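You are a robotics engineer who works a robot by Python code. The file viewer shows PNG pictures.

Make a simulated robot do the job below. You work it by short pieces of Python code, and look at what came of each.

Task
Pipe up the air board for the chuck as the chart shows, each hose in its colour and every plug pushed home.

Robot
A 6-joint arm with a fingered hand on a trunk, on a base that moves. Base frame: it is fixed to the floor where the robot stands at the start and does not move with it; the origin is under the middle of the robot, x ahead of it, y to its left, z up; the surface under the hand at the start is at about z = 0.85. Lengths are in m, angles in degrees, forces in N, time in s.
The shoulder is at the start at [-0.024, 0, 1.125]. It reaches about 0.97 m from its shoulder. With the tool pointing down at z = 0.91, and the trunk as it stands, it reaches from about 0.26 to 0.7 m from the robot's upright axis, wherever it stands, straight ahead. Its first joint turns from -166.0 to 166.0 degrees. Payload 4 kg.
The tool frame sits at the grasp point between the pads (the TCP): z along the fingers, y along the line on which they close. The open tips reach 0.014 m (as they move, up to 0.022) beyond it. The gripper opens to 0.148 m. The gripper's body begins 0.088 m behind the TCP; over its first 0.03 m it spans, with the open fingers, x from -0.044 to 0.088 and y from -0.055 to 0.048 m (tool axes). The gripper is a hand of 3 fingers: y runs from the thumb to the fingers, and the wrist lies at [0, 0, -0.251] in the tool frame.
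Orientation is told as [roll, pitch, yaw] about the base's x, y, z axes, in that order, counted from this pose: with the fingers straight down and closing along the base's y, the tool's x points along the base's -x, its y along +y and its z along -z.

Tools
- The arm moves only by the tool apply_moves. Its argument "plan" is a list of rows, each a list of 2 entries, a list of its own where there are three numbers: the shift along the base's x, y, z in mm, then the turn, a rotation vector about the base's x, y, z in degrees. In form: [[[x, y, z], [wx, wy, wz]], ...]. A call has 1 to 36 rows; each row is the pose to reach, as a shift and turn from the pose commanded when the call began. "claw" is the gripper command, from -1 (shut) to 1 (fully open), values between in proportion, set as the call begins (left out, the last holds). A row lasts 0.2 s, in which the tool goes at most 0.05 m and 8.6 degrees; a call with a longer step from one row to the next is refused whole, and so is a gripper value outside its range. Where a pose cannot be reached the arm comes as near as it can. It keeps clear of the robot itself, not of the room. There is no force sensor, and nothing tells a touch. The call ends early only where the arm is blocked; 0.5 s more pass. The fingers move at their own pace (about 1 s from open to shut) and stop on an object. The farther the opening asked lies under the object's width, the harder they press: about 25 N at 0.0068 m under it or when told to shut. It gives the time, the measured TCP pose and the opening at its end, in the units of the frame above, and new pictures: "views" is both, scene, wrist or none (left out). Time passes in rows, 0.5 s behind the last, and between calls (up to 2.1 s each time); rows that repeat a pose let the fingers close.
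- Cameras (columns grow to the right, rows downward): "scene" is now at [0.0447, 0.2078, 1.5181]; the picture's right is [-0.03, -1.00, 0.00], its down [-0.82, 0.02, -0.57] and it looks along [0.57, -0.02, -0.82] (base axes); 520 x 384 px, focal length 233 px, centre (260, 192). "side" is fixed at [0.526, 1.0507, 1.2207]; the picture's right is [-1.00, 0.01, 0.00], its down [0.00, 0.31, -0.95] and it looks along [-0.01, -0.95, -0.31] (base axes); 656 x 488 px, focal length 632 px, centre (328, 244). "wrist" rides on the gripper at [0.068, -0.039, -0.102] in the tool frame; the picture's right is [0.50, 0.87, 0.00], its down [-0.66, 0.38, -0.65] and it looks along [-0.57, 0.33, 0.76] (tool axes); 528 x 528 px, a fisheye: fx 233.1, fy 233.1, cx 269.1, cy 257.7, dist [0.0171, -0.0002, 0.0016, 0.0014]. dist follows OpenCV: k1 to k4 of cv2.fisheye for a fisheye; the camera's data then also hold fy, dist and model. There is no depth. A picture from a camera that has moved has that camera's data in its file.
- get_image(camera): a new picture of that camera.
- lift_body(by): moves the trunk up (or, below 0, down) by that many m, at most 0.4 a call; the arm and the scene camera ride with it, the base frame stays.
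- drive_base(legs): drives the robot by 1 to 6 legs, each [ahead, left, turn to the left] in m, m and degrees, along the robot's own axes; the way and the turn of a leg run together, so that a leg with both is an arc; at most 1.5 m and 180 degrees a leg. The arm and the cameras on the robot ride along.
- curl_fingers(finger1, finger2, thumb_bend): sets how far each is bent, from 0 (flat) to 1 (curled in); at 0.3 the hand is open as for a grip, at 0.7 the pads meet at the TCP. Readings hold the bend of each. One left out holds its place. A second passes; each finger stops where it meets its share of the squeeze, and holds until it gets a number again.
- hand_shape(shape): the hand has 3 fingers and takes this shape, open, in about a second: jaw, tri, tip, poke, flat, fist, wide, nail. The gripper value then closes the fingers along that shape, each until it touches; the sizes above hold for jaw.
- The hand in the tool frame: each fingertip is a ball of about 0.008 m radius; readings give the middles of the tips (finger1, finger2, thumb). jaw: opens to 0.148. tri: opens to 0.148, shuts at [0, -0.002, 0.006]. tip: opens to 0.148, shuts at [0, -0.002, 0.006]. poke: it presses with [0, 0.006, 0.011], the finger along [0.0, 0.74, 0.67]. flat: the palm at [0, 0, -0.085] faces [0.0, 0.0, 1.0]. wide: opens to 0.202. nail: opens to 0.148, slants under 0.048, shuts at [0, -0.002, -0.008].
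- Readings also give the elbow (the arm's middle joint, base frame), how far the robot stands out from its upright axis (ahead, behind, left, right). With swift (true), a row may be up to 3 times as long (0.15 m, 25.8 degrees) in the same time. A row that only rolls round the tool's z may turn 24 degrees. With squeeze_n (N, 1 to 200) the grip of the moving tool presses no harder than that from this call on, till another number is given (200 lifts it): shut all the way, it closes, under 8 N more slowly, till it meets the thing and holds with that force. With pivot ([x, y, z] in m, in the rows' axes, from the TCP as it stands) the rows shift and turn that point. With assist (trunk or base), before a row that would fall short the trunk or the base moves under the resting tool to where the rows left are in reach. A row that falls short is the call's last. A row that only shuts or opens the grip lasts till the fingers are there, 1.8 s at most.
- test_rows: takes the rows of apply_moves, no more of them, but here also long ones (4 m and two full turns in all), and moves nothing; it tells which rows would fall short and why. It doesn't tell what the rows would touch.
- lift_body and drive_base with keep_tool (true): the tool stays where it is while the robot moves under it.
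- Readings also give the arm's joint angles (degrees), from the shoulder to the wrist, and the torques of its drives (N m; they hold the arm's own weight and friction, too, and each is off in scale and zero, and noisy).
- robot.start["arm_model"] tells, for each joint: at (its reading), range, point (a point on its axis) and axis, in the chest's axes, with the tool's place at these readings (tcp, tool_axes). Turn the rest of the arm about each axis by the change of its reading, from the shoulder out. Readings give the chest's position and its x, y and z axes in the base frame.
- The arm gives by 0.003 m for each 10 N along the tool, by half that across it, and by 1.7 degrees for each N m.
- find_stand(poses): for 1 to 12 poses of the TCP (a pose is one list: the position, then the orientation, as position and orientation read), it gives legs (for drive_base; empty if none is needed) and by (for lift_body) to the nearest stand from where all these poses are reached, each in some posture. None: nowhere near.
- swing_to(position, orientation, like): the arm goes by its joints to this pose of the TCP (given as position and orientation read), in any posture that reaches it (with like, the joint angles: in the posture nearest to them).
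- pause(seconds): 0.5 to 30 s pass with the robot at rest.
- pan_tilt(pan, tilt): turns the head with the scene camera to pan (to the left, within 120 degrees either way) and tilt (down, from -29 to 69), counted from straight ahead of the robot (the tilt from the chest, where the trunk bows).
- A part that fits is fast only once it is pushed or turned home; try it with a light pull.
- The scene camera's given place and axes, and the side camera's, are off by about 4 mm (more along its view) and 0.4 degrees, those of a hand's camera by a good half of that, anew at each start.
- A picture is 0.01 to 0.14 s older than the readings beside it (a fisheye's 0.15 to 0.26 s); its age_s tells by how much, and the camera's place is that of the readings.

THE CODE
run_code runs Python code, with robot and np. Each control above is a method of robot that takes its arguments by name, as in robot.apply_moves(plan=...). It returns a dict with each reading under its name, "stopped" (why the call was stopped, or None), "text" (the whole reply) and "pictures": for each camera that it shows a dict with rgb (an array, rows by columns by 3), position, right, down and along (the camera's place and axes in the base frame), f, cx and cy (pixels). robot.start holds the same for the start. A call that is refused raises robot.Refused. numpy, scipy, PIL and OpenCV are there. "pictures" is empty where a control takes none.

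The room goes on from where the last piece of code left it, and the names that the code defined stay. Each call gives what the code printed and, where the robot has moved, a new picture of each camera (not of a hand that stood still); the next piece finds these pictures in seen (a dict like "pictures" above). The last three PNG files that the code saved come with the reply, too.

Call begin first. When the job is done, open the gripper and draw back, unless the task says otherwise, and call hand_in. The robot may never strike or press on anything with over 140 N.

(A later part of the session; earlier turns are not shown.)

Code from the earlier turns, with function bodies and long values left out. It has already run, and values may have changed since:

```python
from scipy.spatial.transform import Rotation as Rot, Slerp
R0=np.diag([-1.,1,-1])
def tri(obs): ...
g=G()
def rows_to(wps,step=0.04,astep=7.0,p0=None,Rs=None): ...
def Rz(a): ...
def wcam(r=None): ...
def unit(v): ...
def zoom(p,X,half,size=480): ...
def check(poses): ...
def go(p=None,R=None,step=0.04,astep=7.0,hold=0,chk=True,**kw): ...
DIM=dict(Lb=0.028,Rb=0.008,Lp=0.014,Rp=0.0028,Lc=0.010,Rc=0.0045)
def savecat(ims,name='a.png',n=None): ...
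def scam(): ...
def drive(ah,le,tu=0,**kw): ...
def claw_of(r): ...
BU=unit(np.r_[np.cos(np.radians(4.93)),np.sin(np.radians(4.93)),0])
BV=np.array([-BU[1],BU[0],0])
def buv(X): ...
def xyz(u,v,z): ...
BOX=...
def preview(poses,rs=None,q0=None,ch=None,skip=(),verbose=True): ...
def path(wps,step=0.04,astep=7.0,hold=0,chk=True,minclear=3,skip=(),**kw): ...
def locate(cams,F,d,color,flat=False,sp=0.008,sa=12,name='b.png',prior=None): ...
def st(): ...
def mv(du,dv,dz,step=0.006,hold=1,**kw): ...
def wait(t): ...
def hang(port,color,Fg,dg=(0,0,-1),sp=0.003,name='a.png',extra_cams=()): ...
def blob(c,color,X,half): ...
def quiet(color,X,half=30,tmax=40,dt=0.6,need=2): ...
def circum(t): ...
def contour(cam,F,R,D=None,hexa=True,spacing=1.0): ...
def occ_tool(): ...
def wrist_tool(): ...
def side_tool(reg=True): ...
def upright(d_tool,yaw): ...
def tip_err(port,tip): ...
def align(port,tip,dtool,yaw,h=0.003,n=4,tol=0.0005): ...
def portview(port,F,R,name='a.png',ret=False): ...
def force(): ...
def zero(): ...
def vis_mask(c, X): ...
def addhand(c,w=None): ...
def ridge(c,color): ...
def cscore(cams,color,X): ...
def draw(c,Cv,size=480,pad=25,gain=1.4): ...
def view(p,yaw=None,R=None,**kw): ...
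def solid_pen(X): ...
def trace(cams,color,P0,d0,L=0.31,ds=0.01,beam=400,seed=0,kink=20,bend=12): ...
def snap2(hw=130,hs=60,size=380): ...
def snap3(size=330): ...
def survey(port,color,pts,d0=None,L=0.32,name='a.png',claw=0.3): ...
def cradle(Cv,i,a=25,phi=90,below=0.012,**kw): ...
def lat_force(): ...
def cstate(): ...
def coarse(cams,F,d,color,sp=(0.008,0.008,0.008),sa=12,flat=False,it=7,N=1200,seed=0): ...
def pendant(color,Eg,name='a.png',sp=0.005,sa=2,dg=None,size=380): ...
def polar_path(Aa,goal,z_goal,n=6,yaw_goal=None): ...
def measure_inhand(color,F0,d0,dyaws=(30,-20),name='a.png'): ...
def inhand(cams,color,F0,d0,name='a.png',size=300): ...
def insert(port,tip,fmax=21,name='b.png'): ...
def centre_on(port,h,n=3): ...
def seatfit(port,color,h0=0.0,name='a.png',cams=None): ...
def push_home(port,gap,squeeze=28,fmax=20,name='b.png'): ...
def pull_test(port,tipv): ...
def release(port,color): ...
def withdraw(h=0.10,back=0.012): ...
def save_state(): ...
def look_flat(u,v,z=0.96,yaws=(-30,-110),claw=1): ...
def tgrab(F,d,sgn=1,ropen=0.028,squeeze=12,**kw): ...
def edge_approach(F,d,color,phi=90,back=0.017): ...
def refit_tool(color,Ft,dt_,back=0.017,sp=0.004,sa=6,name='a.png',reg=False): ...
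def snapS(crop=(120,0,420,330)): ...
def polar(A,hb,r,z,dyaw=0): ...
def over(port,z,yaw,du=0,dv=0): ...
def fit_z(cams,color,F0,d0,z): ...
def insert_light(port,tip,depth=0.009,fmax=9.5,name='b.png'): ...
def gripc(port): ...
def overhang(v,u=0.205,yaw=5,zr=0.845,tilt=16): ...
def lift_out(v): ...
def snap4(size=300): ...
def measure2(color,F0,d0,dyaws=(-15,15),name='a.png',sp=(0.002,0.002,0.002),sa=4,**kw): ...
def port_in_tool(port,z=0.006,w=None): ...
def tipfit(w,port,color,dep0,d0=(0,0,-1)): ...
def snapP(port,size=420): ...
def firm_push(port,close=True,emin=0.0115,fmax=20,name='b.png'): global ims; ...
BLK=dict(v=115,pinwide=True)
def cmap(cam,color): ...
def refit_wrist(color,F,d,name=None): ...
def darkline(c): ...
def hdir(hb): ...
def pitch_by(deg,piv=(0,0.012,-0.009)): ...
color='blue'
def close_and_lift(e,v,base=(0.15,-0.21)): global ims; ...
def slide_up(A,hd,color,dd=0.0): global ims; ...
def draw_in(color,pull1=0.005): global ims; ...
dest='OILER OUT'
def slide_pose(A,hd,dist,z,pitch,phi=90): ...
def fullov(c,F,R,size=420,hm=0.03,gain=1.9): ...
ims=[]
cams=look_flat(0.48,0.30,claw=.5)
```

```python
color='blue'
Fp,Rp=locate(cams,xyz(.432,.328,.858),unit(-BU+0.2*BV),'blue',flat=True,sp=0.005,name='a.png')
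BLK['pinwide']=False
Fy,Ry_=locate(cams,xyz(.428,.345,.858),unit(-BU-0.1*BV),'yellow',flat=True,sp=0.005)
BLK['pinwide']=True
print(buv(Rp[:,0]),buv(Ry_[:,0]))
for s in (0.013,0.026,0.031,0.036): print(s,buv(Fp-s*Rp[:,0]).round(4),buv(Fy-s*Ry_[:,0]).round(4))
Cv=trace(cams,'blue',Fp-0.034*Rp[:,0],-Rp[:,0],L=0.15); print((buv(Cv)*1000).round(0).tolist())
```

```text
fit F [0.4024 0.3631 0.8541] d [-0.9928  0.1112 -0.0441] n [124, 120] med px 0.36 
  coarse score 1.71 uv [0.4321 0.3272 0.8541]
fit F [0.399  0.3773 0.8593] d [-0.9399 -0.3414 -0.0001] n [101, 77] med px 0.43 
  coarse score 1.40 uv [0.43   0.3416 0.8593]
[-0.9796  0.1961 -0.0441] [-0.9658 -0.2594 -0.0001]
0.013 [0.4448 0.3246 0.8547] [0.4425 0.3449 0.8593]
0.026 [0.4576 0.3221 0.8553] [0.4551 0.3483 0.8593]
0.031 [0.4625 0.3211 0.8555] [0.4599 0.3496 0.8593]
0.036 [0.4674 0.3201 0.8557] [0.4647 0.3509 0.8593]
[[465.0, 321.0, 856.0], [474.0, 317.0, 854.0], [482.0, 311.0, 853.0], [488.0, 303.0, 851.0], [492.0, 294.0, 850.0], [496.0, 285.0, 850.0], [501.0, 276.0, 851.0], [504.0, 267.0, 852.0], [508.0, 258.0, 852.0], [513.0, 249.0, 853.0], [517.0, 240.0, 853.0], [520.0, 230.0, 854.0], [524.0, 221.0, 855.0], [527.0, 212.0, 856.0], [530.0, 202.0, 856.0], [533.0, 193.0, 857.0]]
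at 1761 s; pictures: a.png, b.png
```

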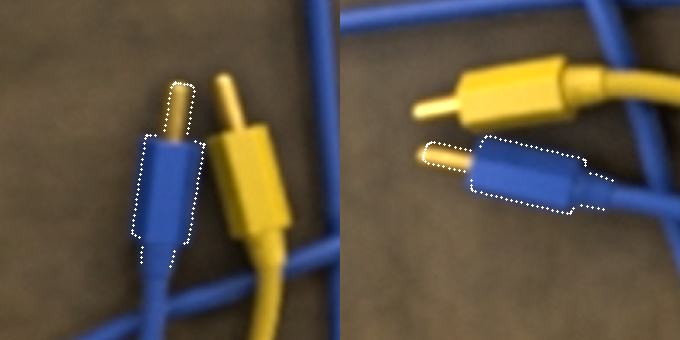

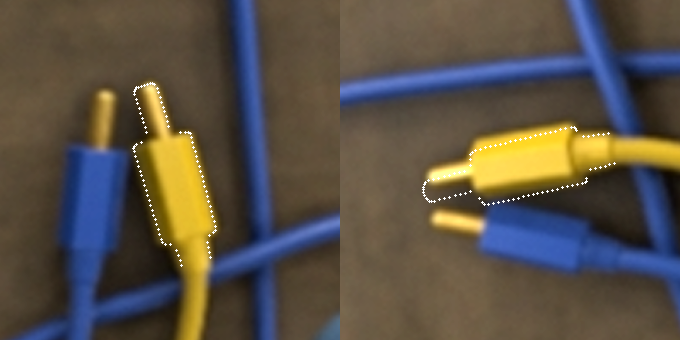

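```python
t2=np.array(g.last['fingertips'][1]); print(t2)
Rf=Rot.from_rotvec(np.radians(12)*BV).as_matrix()@Rz(-25)@R0
print(buv(Rf@np.array(g.last['fingertips']).T[:,0]),buv(Rf@t2),buv(Rf@np.array(g.last['fingertips'][2])))
def fpos(u,v,z): return xyz(u,v,z)-Rf@t2
go(fpos(.461,.336,.92),Rf,quiet=True); go(fpos(.461,.336,.877),Rf,step=0.012,hold=2,quiet=True)
w=wcam(); s=scam(); X=w['tcp']+w['Rt']@t2; print(buv(X))
Fb,Rb=locate([w,s],Fp*[1,1,0]+[0,0,.858],Rp[:,0],'blue',flat=True,sp=0.004,name=None)
savecat([np.clip(zoom(w,X-[0,0,0.015],60,600)*1.6,0,255).astype(np.uint8),zoom(s,X-[0,0,0.015],45,600)])
```

```text
[-0.0549  0.0307  0.0061]
[-0.0328  0.0548  0.0009] [ 0.0603 -0.0008 -0.019 ] [-0.0324 -0.0545  0.0008]
[0.4626 0.3366 0.8776]
fit F [0.403  0.3638 0.8591] d [-0.9965  0.0833 -0.0013] n [112, 43] med px 0.35 
  coarse score 1.25 uv [0.4328 0.3278 0.8591]
at 1765 s; pictures: scene, wrist, side, a.png
```

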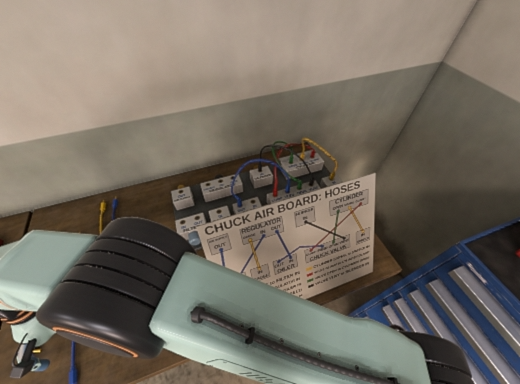

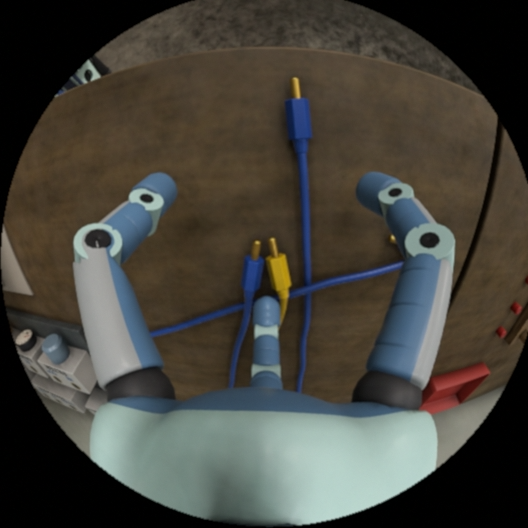

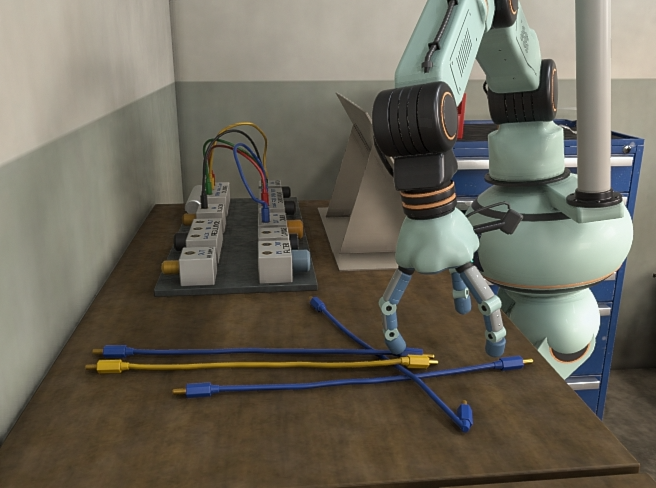

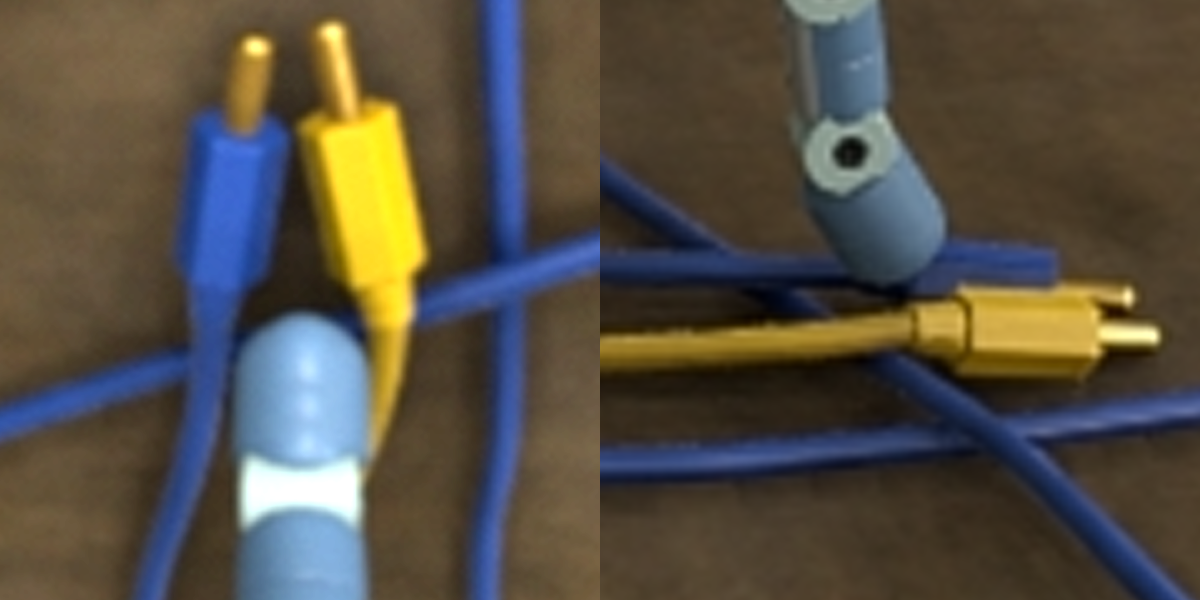

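```python
ims=[]
def sn():
    w=wcam(); s=scam(); X=xyz(.45,.32,.858); ims.append(np.vstack([np.clip(zoom(w,X,80,330)*1.6,0,255).astype(np.uint8),zoom(s,X,55,330)]))
zero()
go(fpos(.456,.336,.862),Rf,step=0.005,hold=1,quiet=True,chk=False); sn(); print(force())
go(fpos(.443,.327,.862),Rf,step=0.005,hold=1,quiet=True,chk=False); sn()
go(fpos(.441,.292,.862),Rf,step=0.006,hold=1,quiet=True,chk=False); sn()
go(fpos(.441,.297,.90),Rf,step=0.012,hold=1,quiet=True,chk=False); sn()
savecat(ims)
```

```text
0.31485368896544785
at 1770 s; pictures: scene, wrist, side, a.png
```

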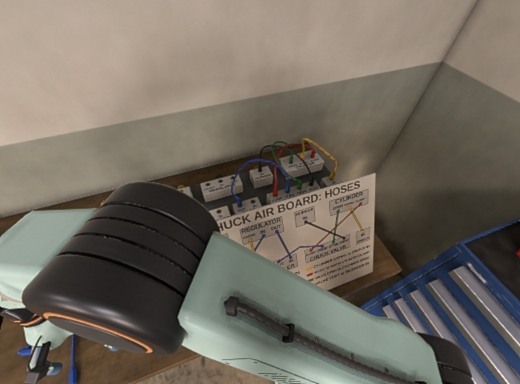

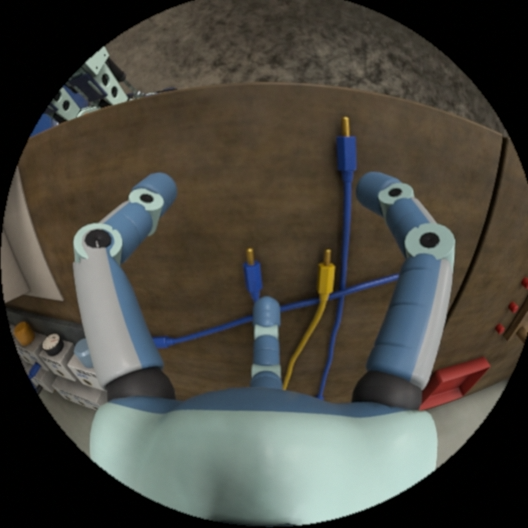

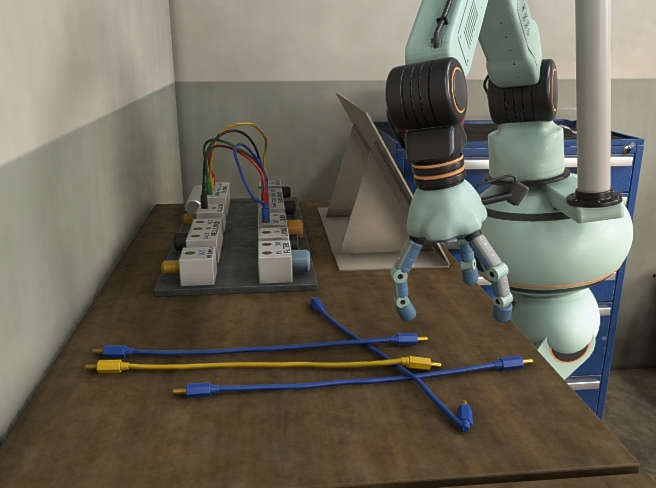

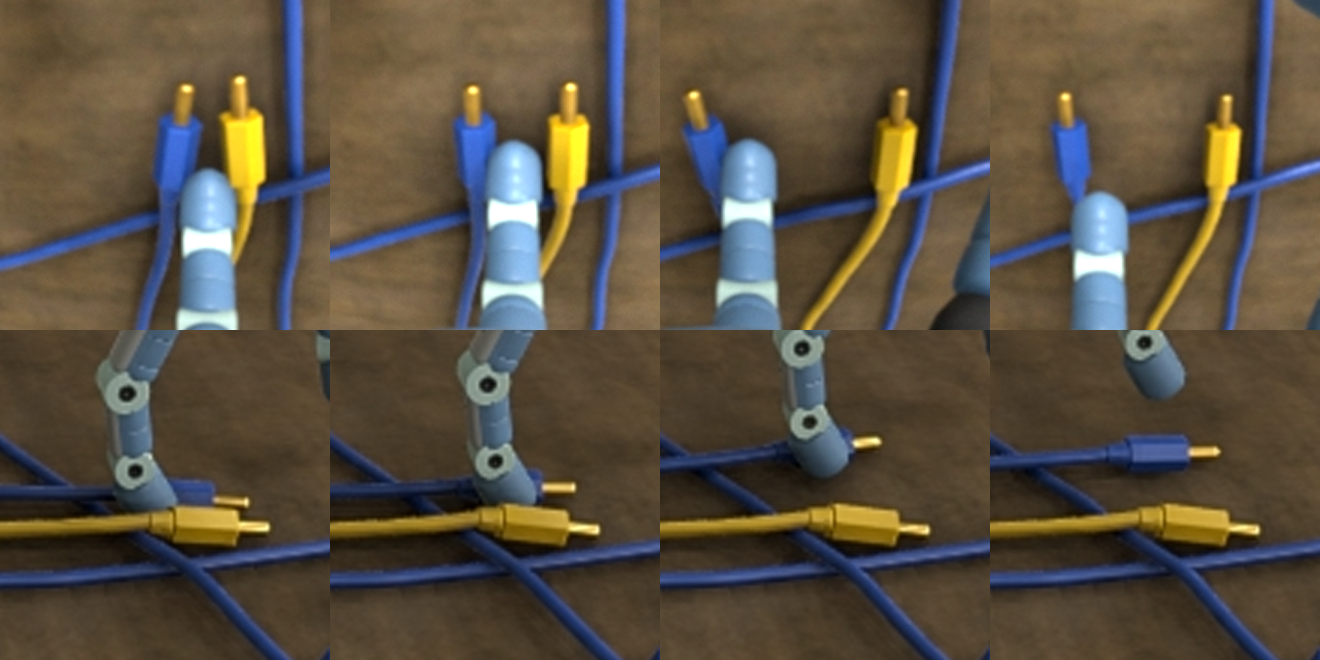

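```python
go(xyz(0.43,0.28,0.98),Rz(-30)@R0,quiet=True)
b=np.array(g.last['robot x, y, heading']); print(b)
drive(0.06-b[0],-0.205-b[1],keep_tool=True)
cams=look_flat(0.44,0.27,claw=.5)
Fp,Rp=locate(cams,xyz(.435,.277,.858),unit(-BU-0.15*BV),'blue',flat=True)
```

```text
[ 0.1499 -0.2086  0.2   ]
base [0.0663, -0.2074, 0.1] chest [0.0101, -0.2072, 1.1284] tcp [0.4076, 0.3137, 0.9787] None
fit F [0.4023 0.3181 0.8589] d [-0.9825 -0.1748 -0.065 ] n [105, 123] med px 0.27 
  coarse score 1.68 uv [0.4281 0.2823 0.8589]
at 1778 s; pictures: scene, wrist, side, b.png
```

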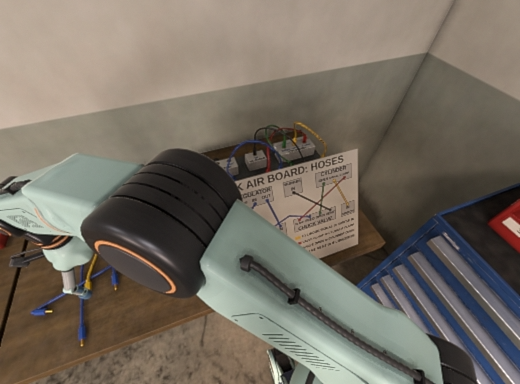

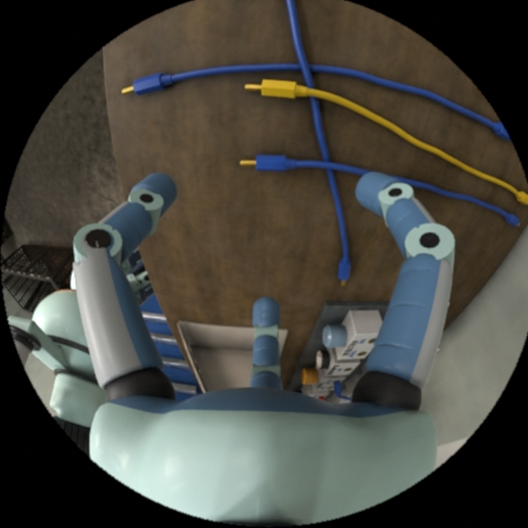

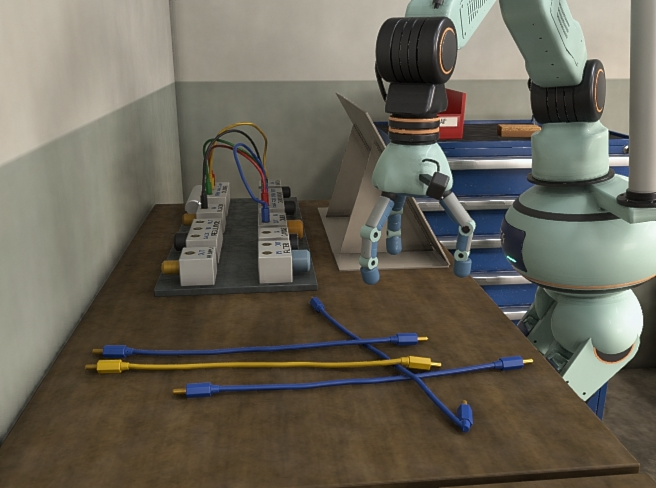

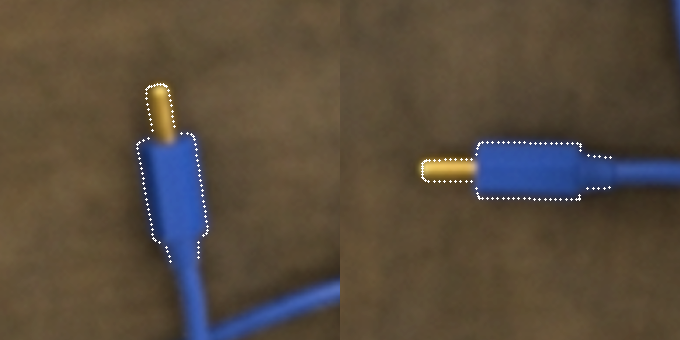

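```python
go(hold=2,claw=claw_of(.026),chk=False,quiet=True)
tgrab(Fp,Rp[:,0],ropen=.026)
vv=0.27
cams=overhang(vv,u=.206)
Fe,Re=locate(cams,xyz(.199,vv,.82),-BU*.88+[0,0,-.47],color,sp=.014,sa=15)
```

```text
tips(tool) [[8.1, 7.9, 3.2], [-7.0, 8.1, 3.1], [0.5, -15.1, 5.7]] open 0.0154 tq [-2.2, -24.87, 0.19, -5.89, 0.1, 0.07, -0.02]
tips(tool) [[8.1, 7.9, 3.2], [-7.0, 8.1, 3.1], [0.5, -15.1, 5.7]] open 0.0151 tq [-1.67, -25.53, 0.42, -5.89, 0.11, 0.01, -0.04]
tips(tool) [[7.3, 8.6, 3.9], [-7.6, 8.0, 3.4], [0.4, -14.1, 6.3]] open 0.0128 tq [-1.65, -21.02, 0.26, -4.75, 0.15, 0.15, -0.03]
fit F [0.1805 0.2767 0.8165] d [-0.8745 -0.0981 -0.4751] n [112, 109, 44] med px 0.26 
  coarse score 1.33 uv [0.2036 0.2602 0.8165]
at 1801 s; pictures: scene, wrist, side, b.png
```

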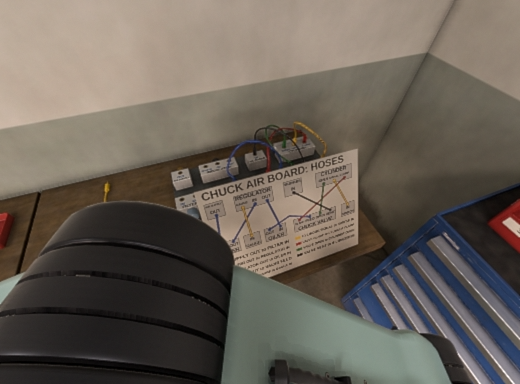

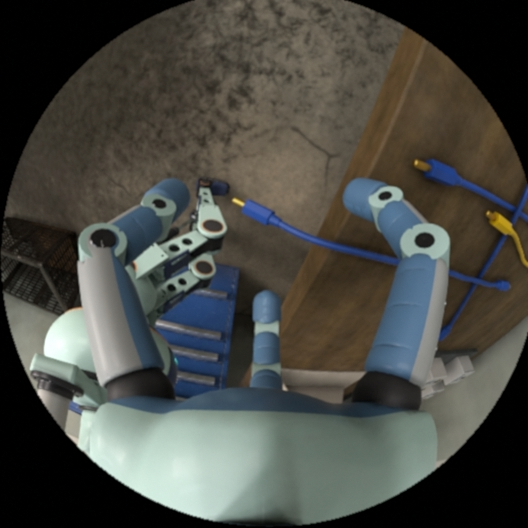

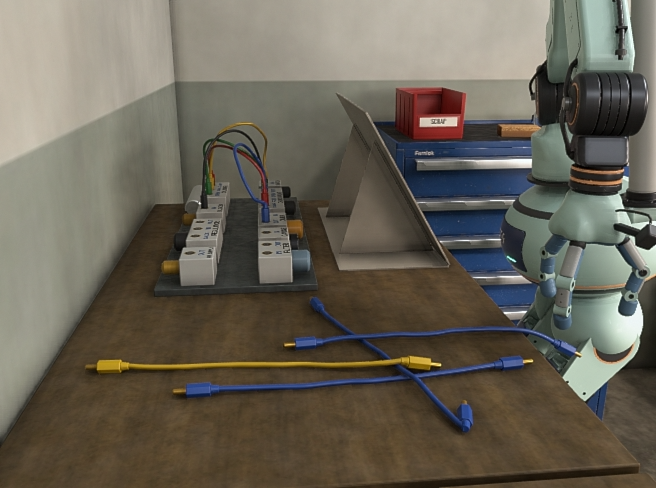

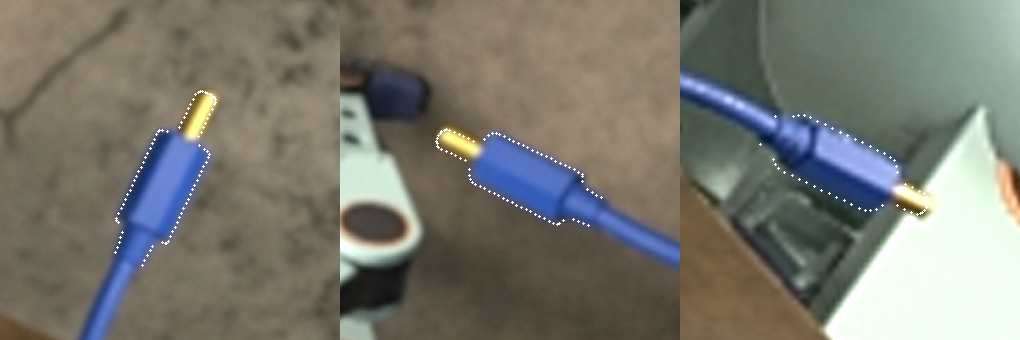

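```python
e,F2,R2=edge_approach(Fe,Re[:,0],color)
```

```text
a 28 (1.1, 'table', 'f2')
fit F [-0.0031 -0.0055  0.0238] d [ 0.0004 -0.4626  0.8866] n [116, 18] med px 0.21 
  coarse score 0.98 uv [-0.0036 -0.0052  0.0238]
grip point off by [-3.1  2.3  2.7] by readings [-1.  -0.3  0.6]
at 1806 s; pictures: scene, wrist, side, a.png
```

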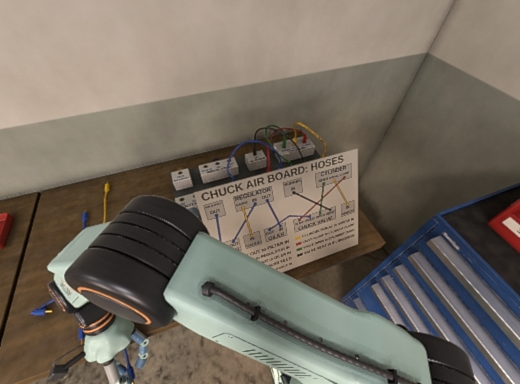

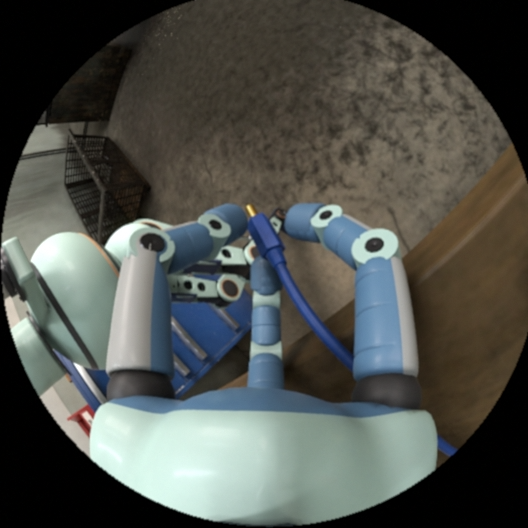

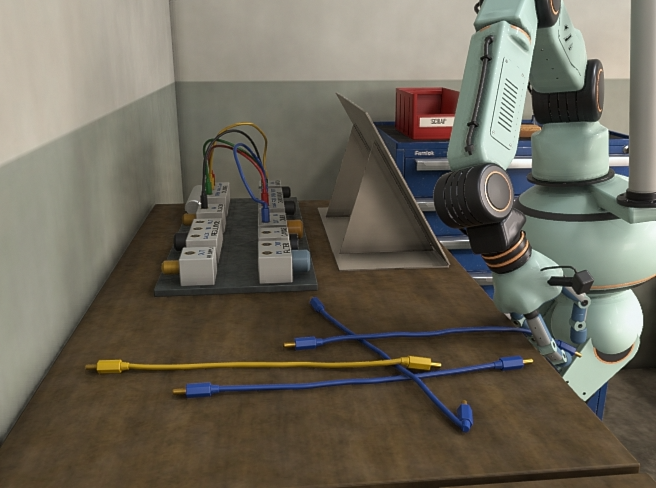

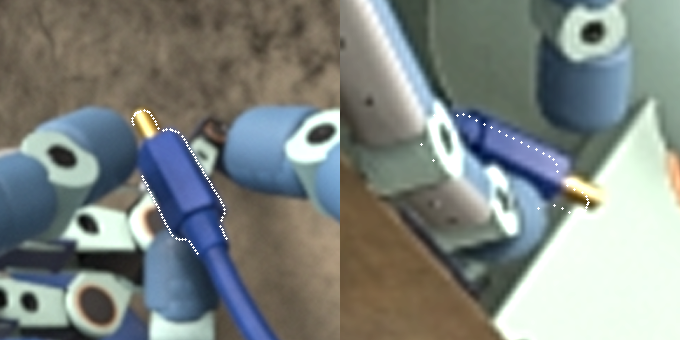

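```python
Fi,Ri=close_and_lift(np.array([-0.0019,0.0008,0.0017]),vv)
```

```text
tips [[9.9, 6.0, 4.3], [-11.0, 5.7, 4.7], [0.2, -10.1, 5.2]] centre [-0.5  1.3] R 11.4 angles [ 24. 157. -87.]
tips [[9.9, 6.0, 4.3], [-11.0, 5.7, 4.7], [0.2, -10.1, 5.2]] centre [-0.5  1.3] R 11.4 angles [ 24. 157. -87.]
tips [[9.9, 6.0, 4.3], [-9.7, 7.0, 3.9], [0.2, -10.1, 5.2]] centre [-0.2  1.1] R 11.2 angles [ 26. 148. -88.]
tips [[9.4, 6.2, 5.4], [-10.6, 5.8, 4.8], [0.2, -10.1, 5.2]] centre [-0.5  1. ] R 11.2 angles [ 28. 155. -86.]
base [0.1468, -0.2087, -0.2] chest [0.0933, -0.2082, 1.1286] tcp [0.4785, 0.3008, 1.1898] None
[0.5026 0.2586 1.1898]
fit F [-0.0008 -0.0006  0.0199] d [-0.0235 -0.1216  0.9923] n [35, 44, 53, 38, 45, 34] med px 0.24 
in hand F [-0.8 -0.6 19.9] tip [-1.2 -2.4 34.3] tilt xy [-1.3 -7. ] centre [-0.5  1.2  5.2]
at 1828 s; pictures: scene, wrist, side, b.png, a.png
```

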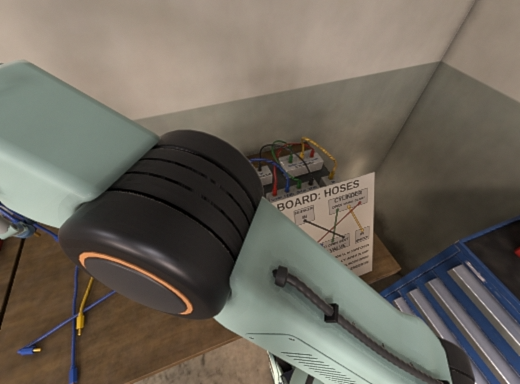

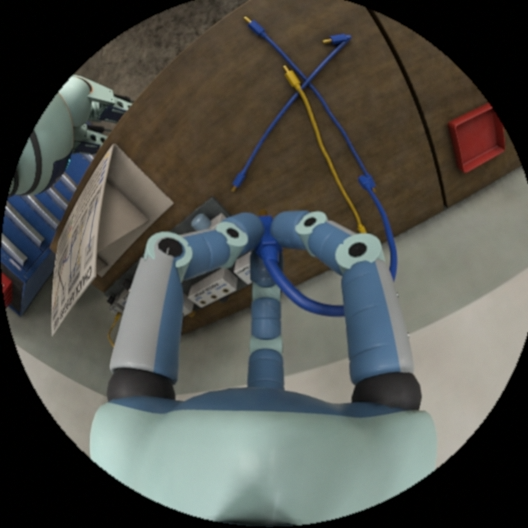

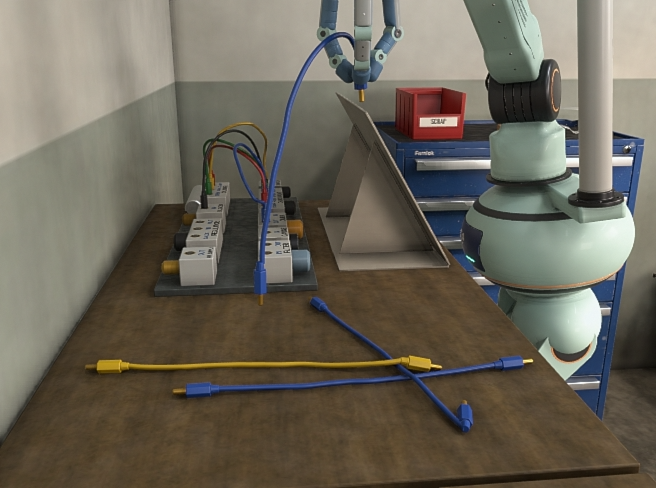

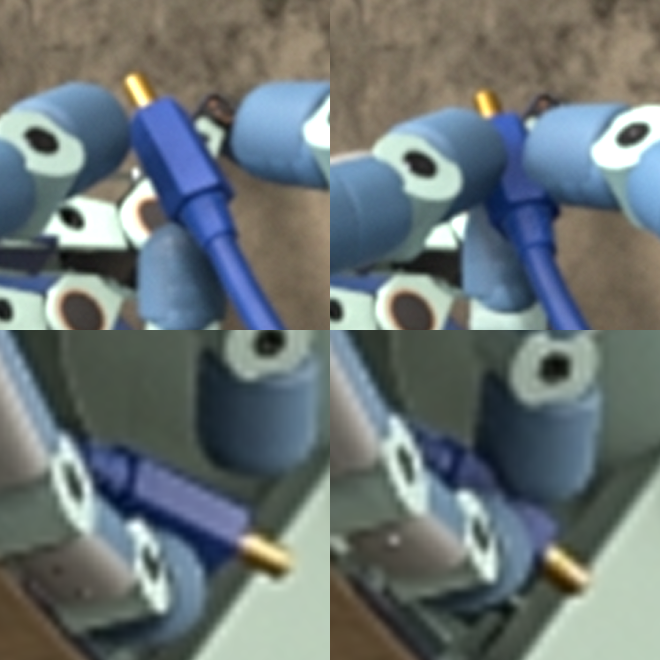

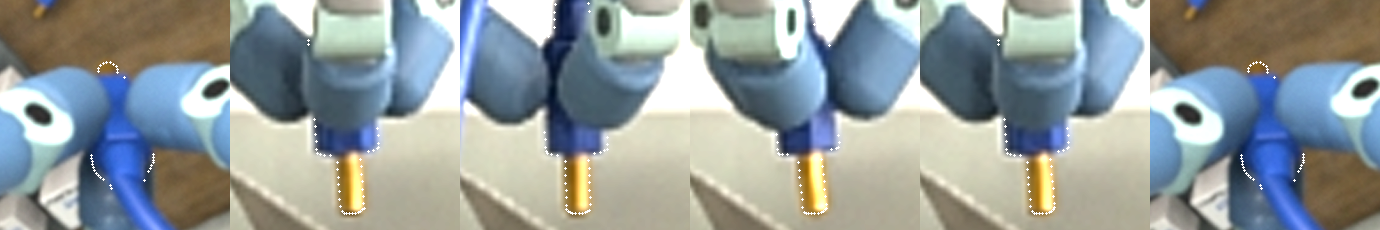

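```python
w=wcam(); s=scam()
X,res=tri([(w,367,183),(s,261,278)]); print(buv(X),res, 'tcp',buv(g.p), g.last['orientation'])
o=buv(X-g.p); print('offset',o,'heading',np.degrees(np.arctan2(o[1],o[0])),'r',np.hypot(*o[:2]))
print(BOX)
```

```text
[0.6242 0.3541 0.9762] [array([-0.1953, -0.5534]), array([-0.7158, -0.3902])] tcp [0.5026 0.2586 1.1898] [-0.3, 0.2, -60.7]
offset [ 0.1216  0.0956 -0.2136] heading 38.168417380969 r 0.15466382645589458
{'supply': (0.699, 0.753, 0.019, 0.079, 0.85, 0.9068), 'reg': (0.699, 0.77, -0.153, -0.019, 0.85, 0.9068), 'sil': (0.699, 0.77, -0.26, -0.2, 0.85, 0.9068), 'cyl': (0.699, 0.778, -0.462, -0.329, 0.85, 0.9068), 'filter': (0.579, 0.629, -0.003, 0.08, 0.85, 0.9068), 'gauge': (0.579, 0.629, -0.08, -0.021, 0.85, 0.9068), 'oiler': (0.579, 0.629, -0.182, -0.098, 0.85, 0.9068), 'valve': (0.579, 0.629, -0.391, -0.219, 0.85, 0.9068), 'switch': (0.579, 0.629, -0.48, -0.42, 0.85, 0.9068), 'knobs': (0.552, 0.58, -0.465, 0.055, 0.85, 0.9), 'board': (0.545, 0.785, -0.49, 0.08, 0.85, 0.863), 'table': (0.277, 0.9, -0.5, 2, 0.8, 0.851), 'wall': (0.877, 2, -2, 2, 0, 3), 'tray': (0.6, 0.78, 0.66, 0.86, 0.85, 0.885), 'supfit': (0.75, 0.772, 0.036, 0.062, 0.872, 0.898)}
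at 1829 s; pictures: none, as the robot has not moved
```

```python
anchor='REG OUT'; dest='OILER IN'; ims=[]
wps=[(xyz(.55,.20,1.18),Rz(-25)@R0),(xyz(.62,.10,1.165),Rz(3)@R0),(xyz(.69,.03,1.12),Rz(3)@R0)]
ps=rows_to(wps+[(xyz(.70,-.01,1.09),Rz(3)@R0),(xyz(.715,-.05,1.04),Rz(0)@R0),(xyz(.73,-.10,1.0),Rz(-8)@R0),(xyz(.736,-.129,.97),Rz(-15)@R0)],0.04,7); preview(ps); print(check(ps)[0])
path(wps,step=0.015,astep=3,quiet=True); wait(1.5); snapS((100,0,420,352)); cstate()
savecat(ims)
```

```text
preview: margin (21.4, 5) ikerr 0.0000 q end [-14.  42.  66.  -2.  64. -61.] [(48.2, 'reg', 'f1', 20), (69.3, 'plug SILENCER IN', 'th', 20), (74.9, 'sil', 'th', 20)]
True
tips [[6.7, 6.9, 4.0], [-13.6, 3.6, 4.3], [0.8, -11.2, 4.3]] centre [-2.6 -0.1] R 11.6 angles [ 37. 162. -73.]
at 1837 s; pictures: scene, wrist, side, a.png
```

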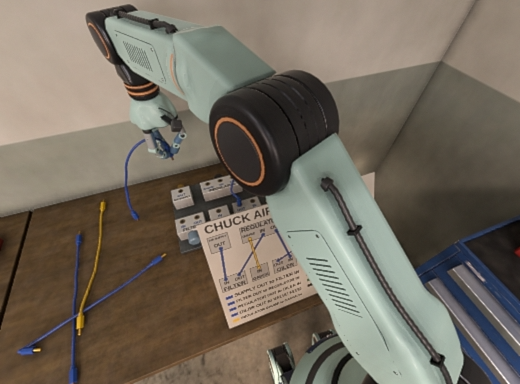

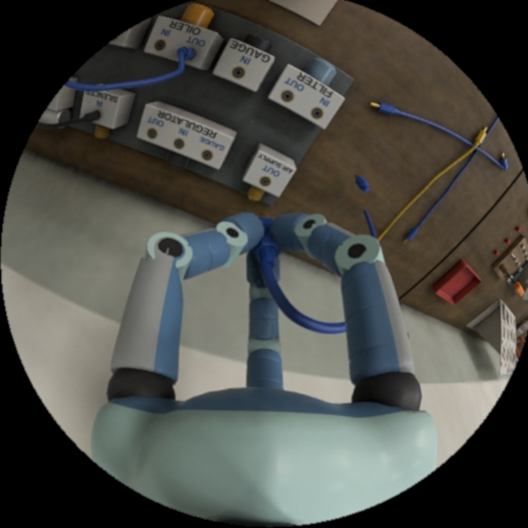

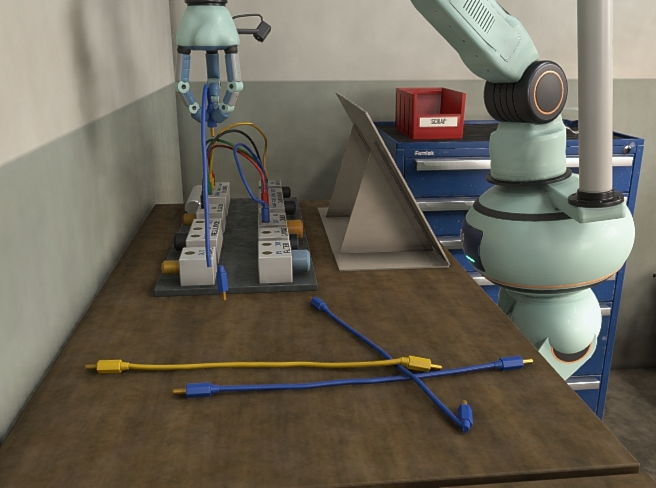

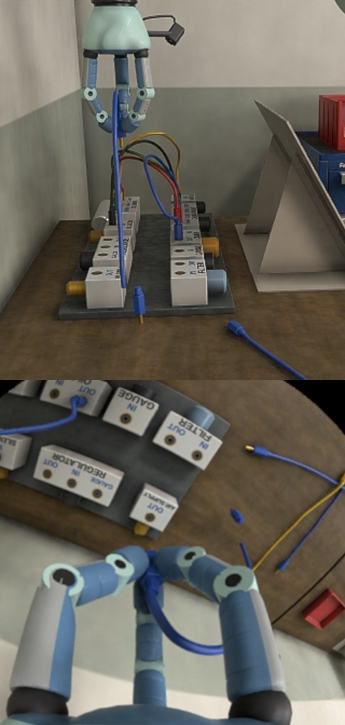

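```python
ims=[]
for k in range(4):
    wait(0.7); s=scam(); w=wcam(); X=xyz(.665,.18,.92)
    ims.append(np.vstack([zoom(s,X,60,330),np.clip(zoom(w,X,50,330)*1.5,0,255).astype(np.uint8)])); cstate()
savecat(ims)
```

```text
tips [[10.3, 3.6, 5.4], [-9.1, 6.6, 4.8], [0.8, -11.2, 4.3]] centre [-0.2 -0.1] R 11.1 angles [ 19. 143. -85.]
tips [[11.6, 4.4, 4.7], [-10.3, 7.1, 4.8], [0.8, -11.2, 4.3]] centre [0.  0.9] R 12.1 angles [ 17. 149. -86.]
tips [[10.6, 4.8, 5.0], [-9.8, 5.6, 5.5], [0.8, -11.2, 4.3]] centre [0.2 0.2] R 11.4 angles [ 24. 151. -87.]
tips [[6.9, 7.8, 4.4], [-12.9, 2.5, 5.1], [-0.2, -10.3, 4.9]] centre [-1.8  0.8] R 11.2 angles [ 39. 171. -82.]
at 1843 s; pictures: scene, wrist, side, a.png
```

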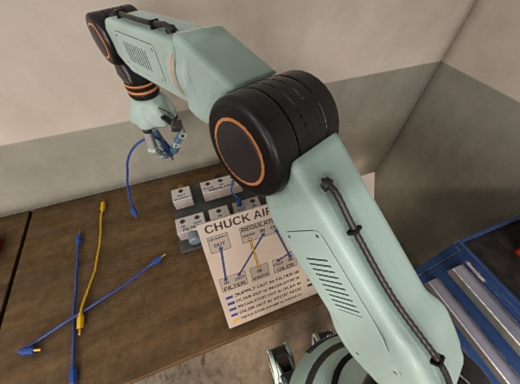

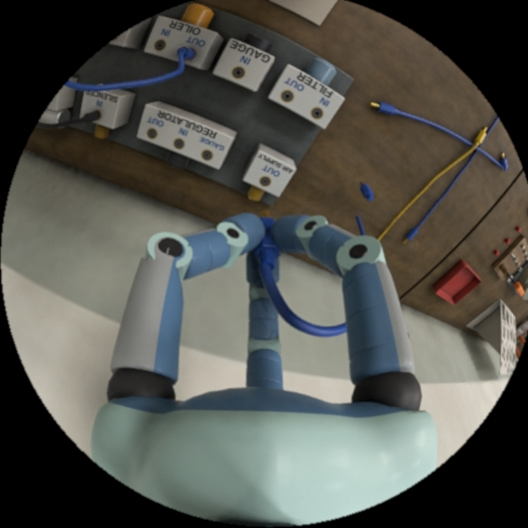

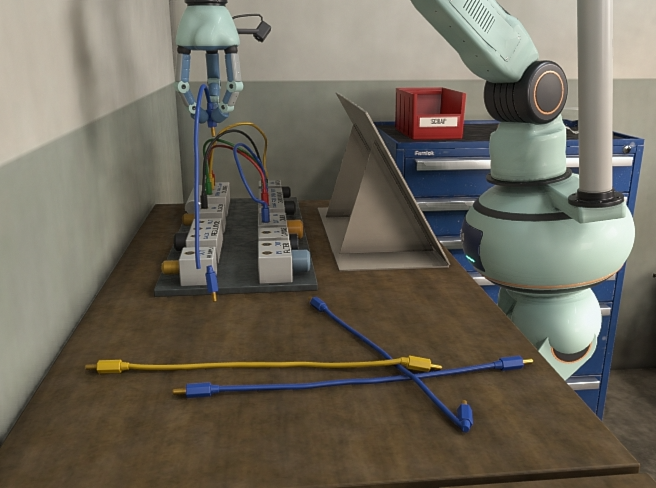

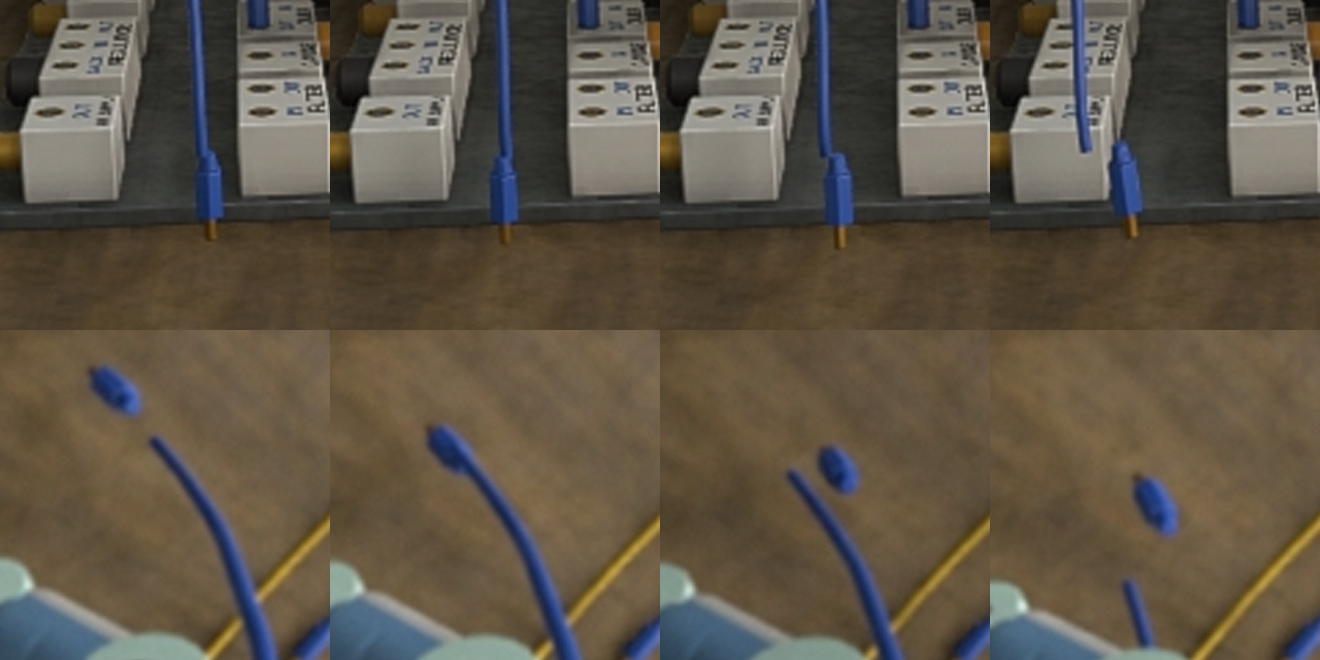

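```python
ims=[]
path([(xyz(.70,-.005,1.088),Rz(3)@R0)],step=0.012,astep=3,quiet=True); wait(1); snapS((100,0,420,352)); cstate()
path([(xyz(.715,-.05,1.04),Rz(0)@R0)],step=0.012,astep=3,quiet=True); wait(0.5); snapS((100,0,420,352)); cstate()
path([(xyz(.73,-.10,1.0),Rz(-8)@R0)],step=0.012,astep=3,quiet=True); wait(0.5); snapS((100,0,420,352)); cstate()
savecat(ims)
```

```text
tips [[10.9, 4.5, 5.7], [-10.3, 6.6, 4.5], [-0.2, -10.3, 4.9]] centre [-0.1  1.2] R 11.5 angles [ 17. 152. -90.]
tips [[8.2, 7.7, 4.6], [-11.6, 4.6, 5.4], [-0.2, -10.3, 4.9]] centre [-0.9  1. ] R 11.3 angles [ 36. 161. -86.]
tips [[9.5, 6.7, 4.5], [-10.7, 5.5, 5.2], [-0.2, -10.3, 4.9]] centre [-0.3  1. ] R 11.3 angles [ 30. 157. -90.]
at 1852 s; pictures: scene, wrist, side, a.png
```

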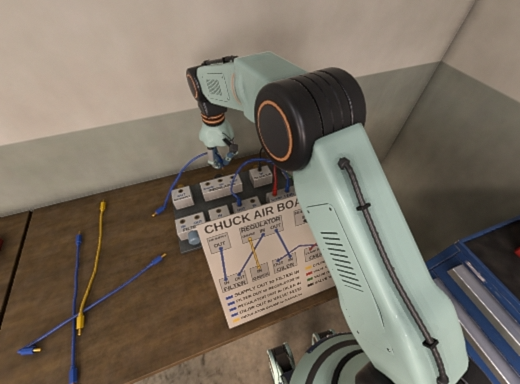

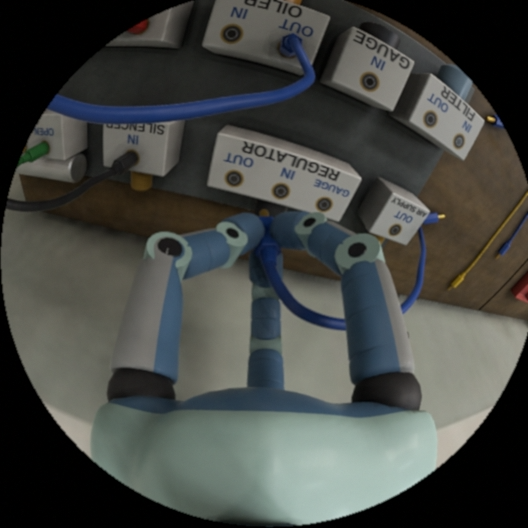

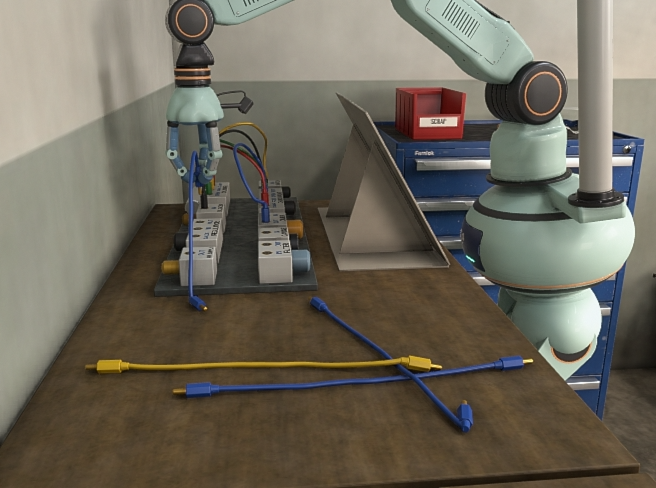

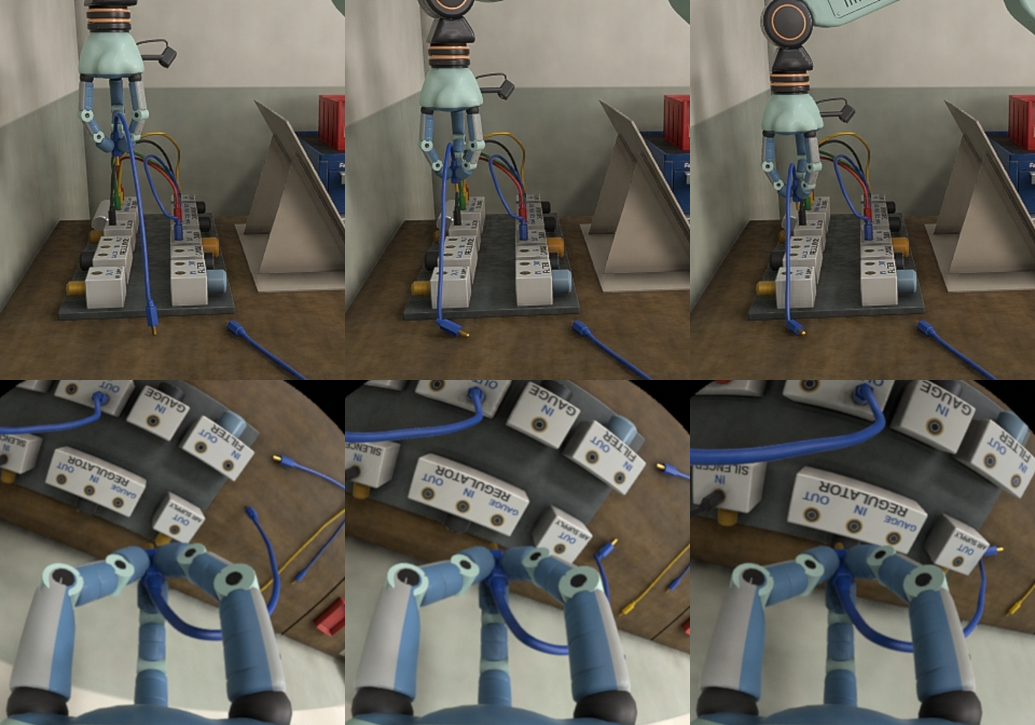

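```python
path([(xyz(.733,-.125,.975),Rz(-15)@R0)],step=0.01,astep=3,quiet=True); wait(1); cstate()
Fi,Ri=measure_inhand(color,Fi+[0,0,0.001],unit([0,-0.2,1]),dyaws=(15,-15))
```

```text
tips [[9.7, 4.8, 5.1], [-10.3, 6.2, 4.5], [-0.2, -10.3, 4.9]] centre [-0.6  0.8] R 11.1 angles [ 21. 151. -88.]
fit F [-0.0005 -0.001   0.0207] d [-0.0705 -0.0685  0.9952] n [27, 35, 19, 29, 35, 28] med px 0.24 
in hand F [-0.5 -1.  20.7] tip [-1.5 -2.  35.2] tilt xy [-4.  -3.9] centre [-0.2  1.5  4.8]
at 1860 s; pictures: scene, wrist, side, a.png
```

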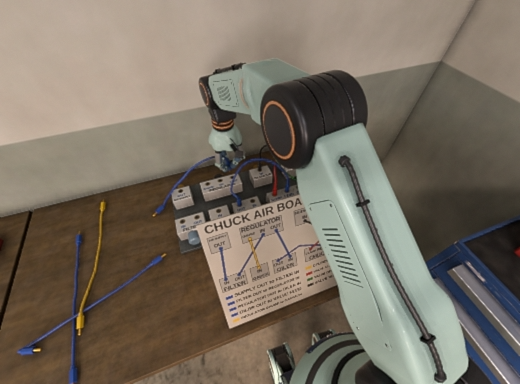

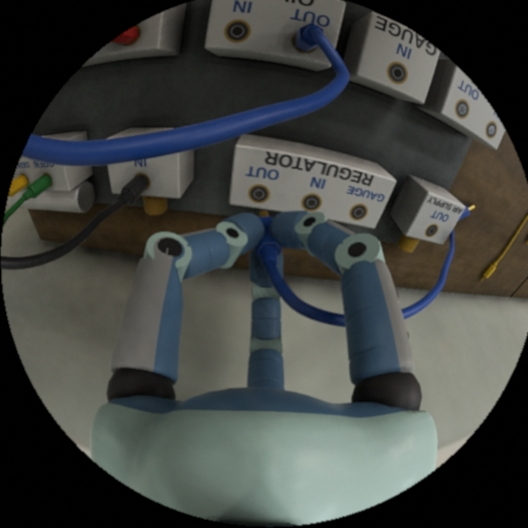

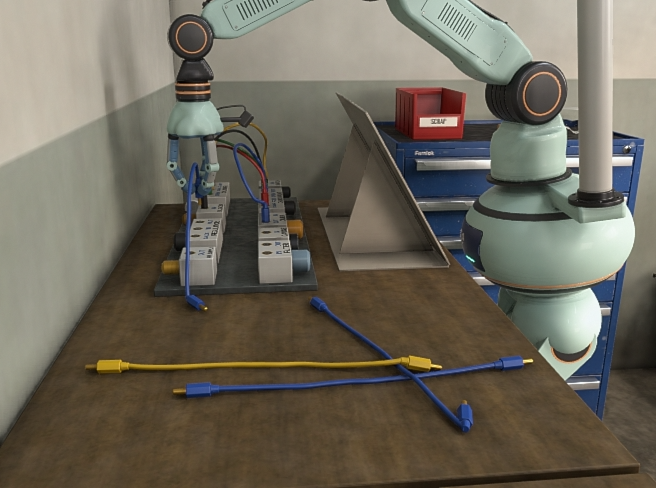

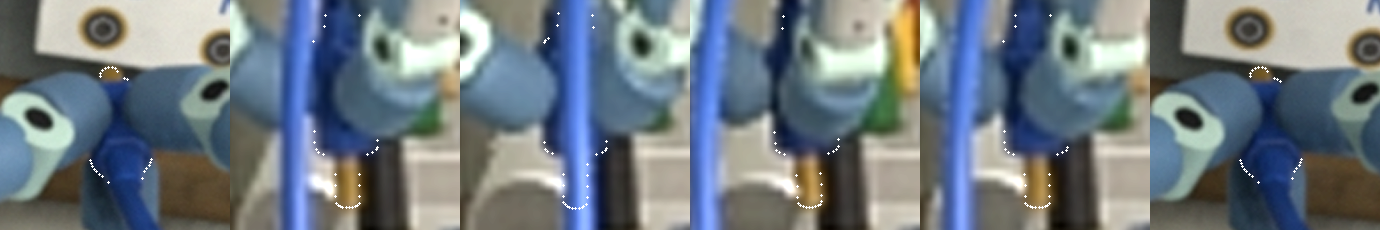

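```python
dt=Ri[:,0]; tip=Fi+DIM['Lp']*dt
align(anchor,tip,dt,-15)
cstate(); portview(anchor,Fi,Ri)
```

```text
tip err uvz [ 1.1 -0.4  0.1]
tip err uvz [ 0.1 -0.   1.7]
tips [[8.8, 5.8, 5.7], [-11.0, 5.1, 4.2], [-0.1, -11.5, 4.3]] centre [-0.9 -0.1] R 11.4 angles [ 32. 153. -86.]
at 1863 s; pictures: scene, wrist, side, a.png
```

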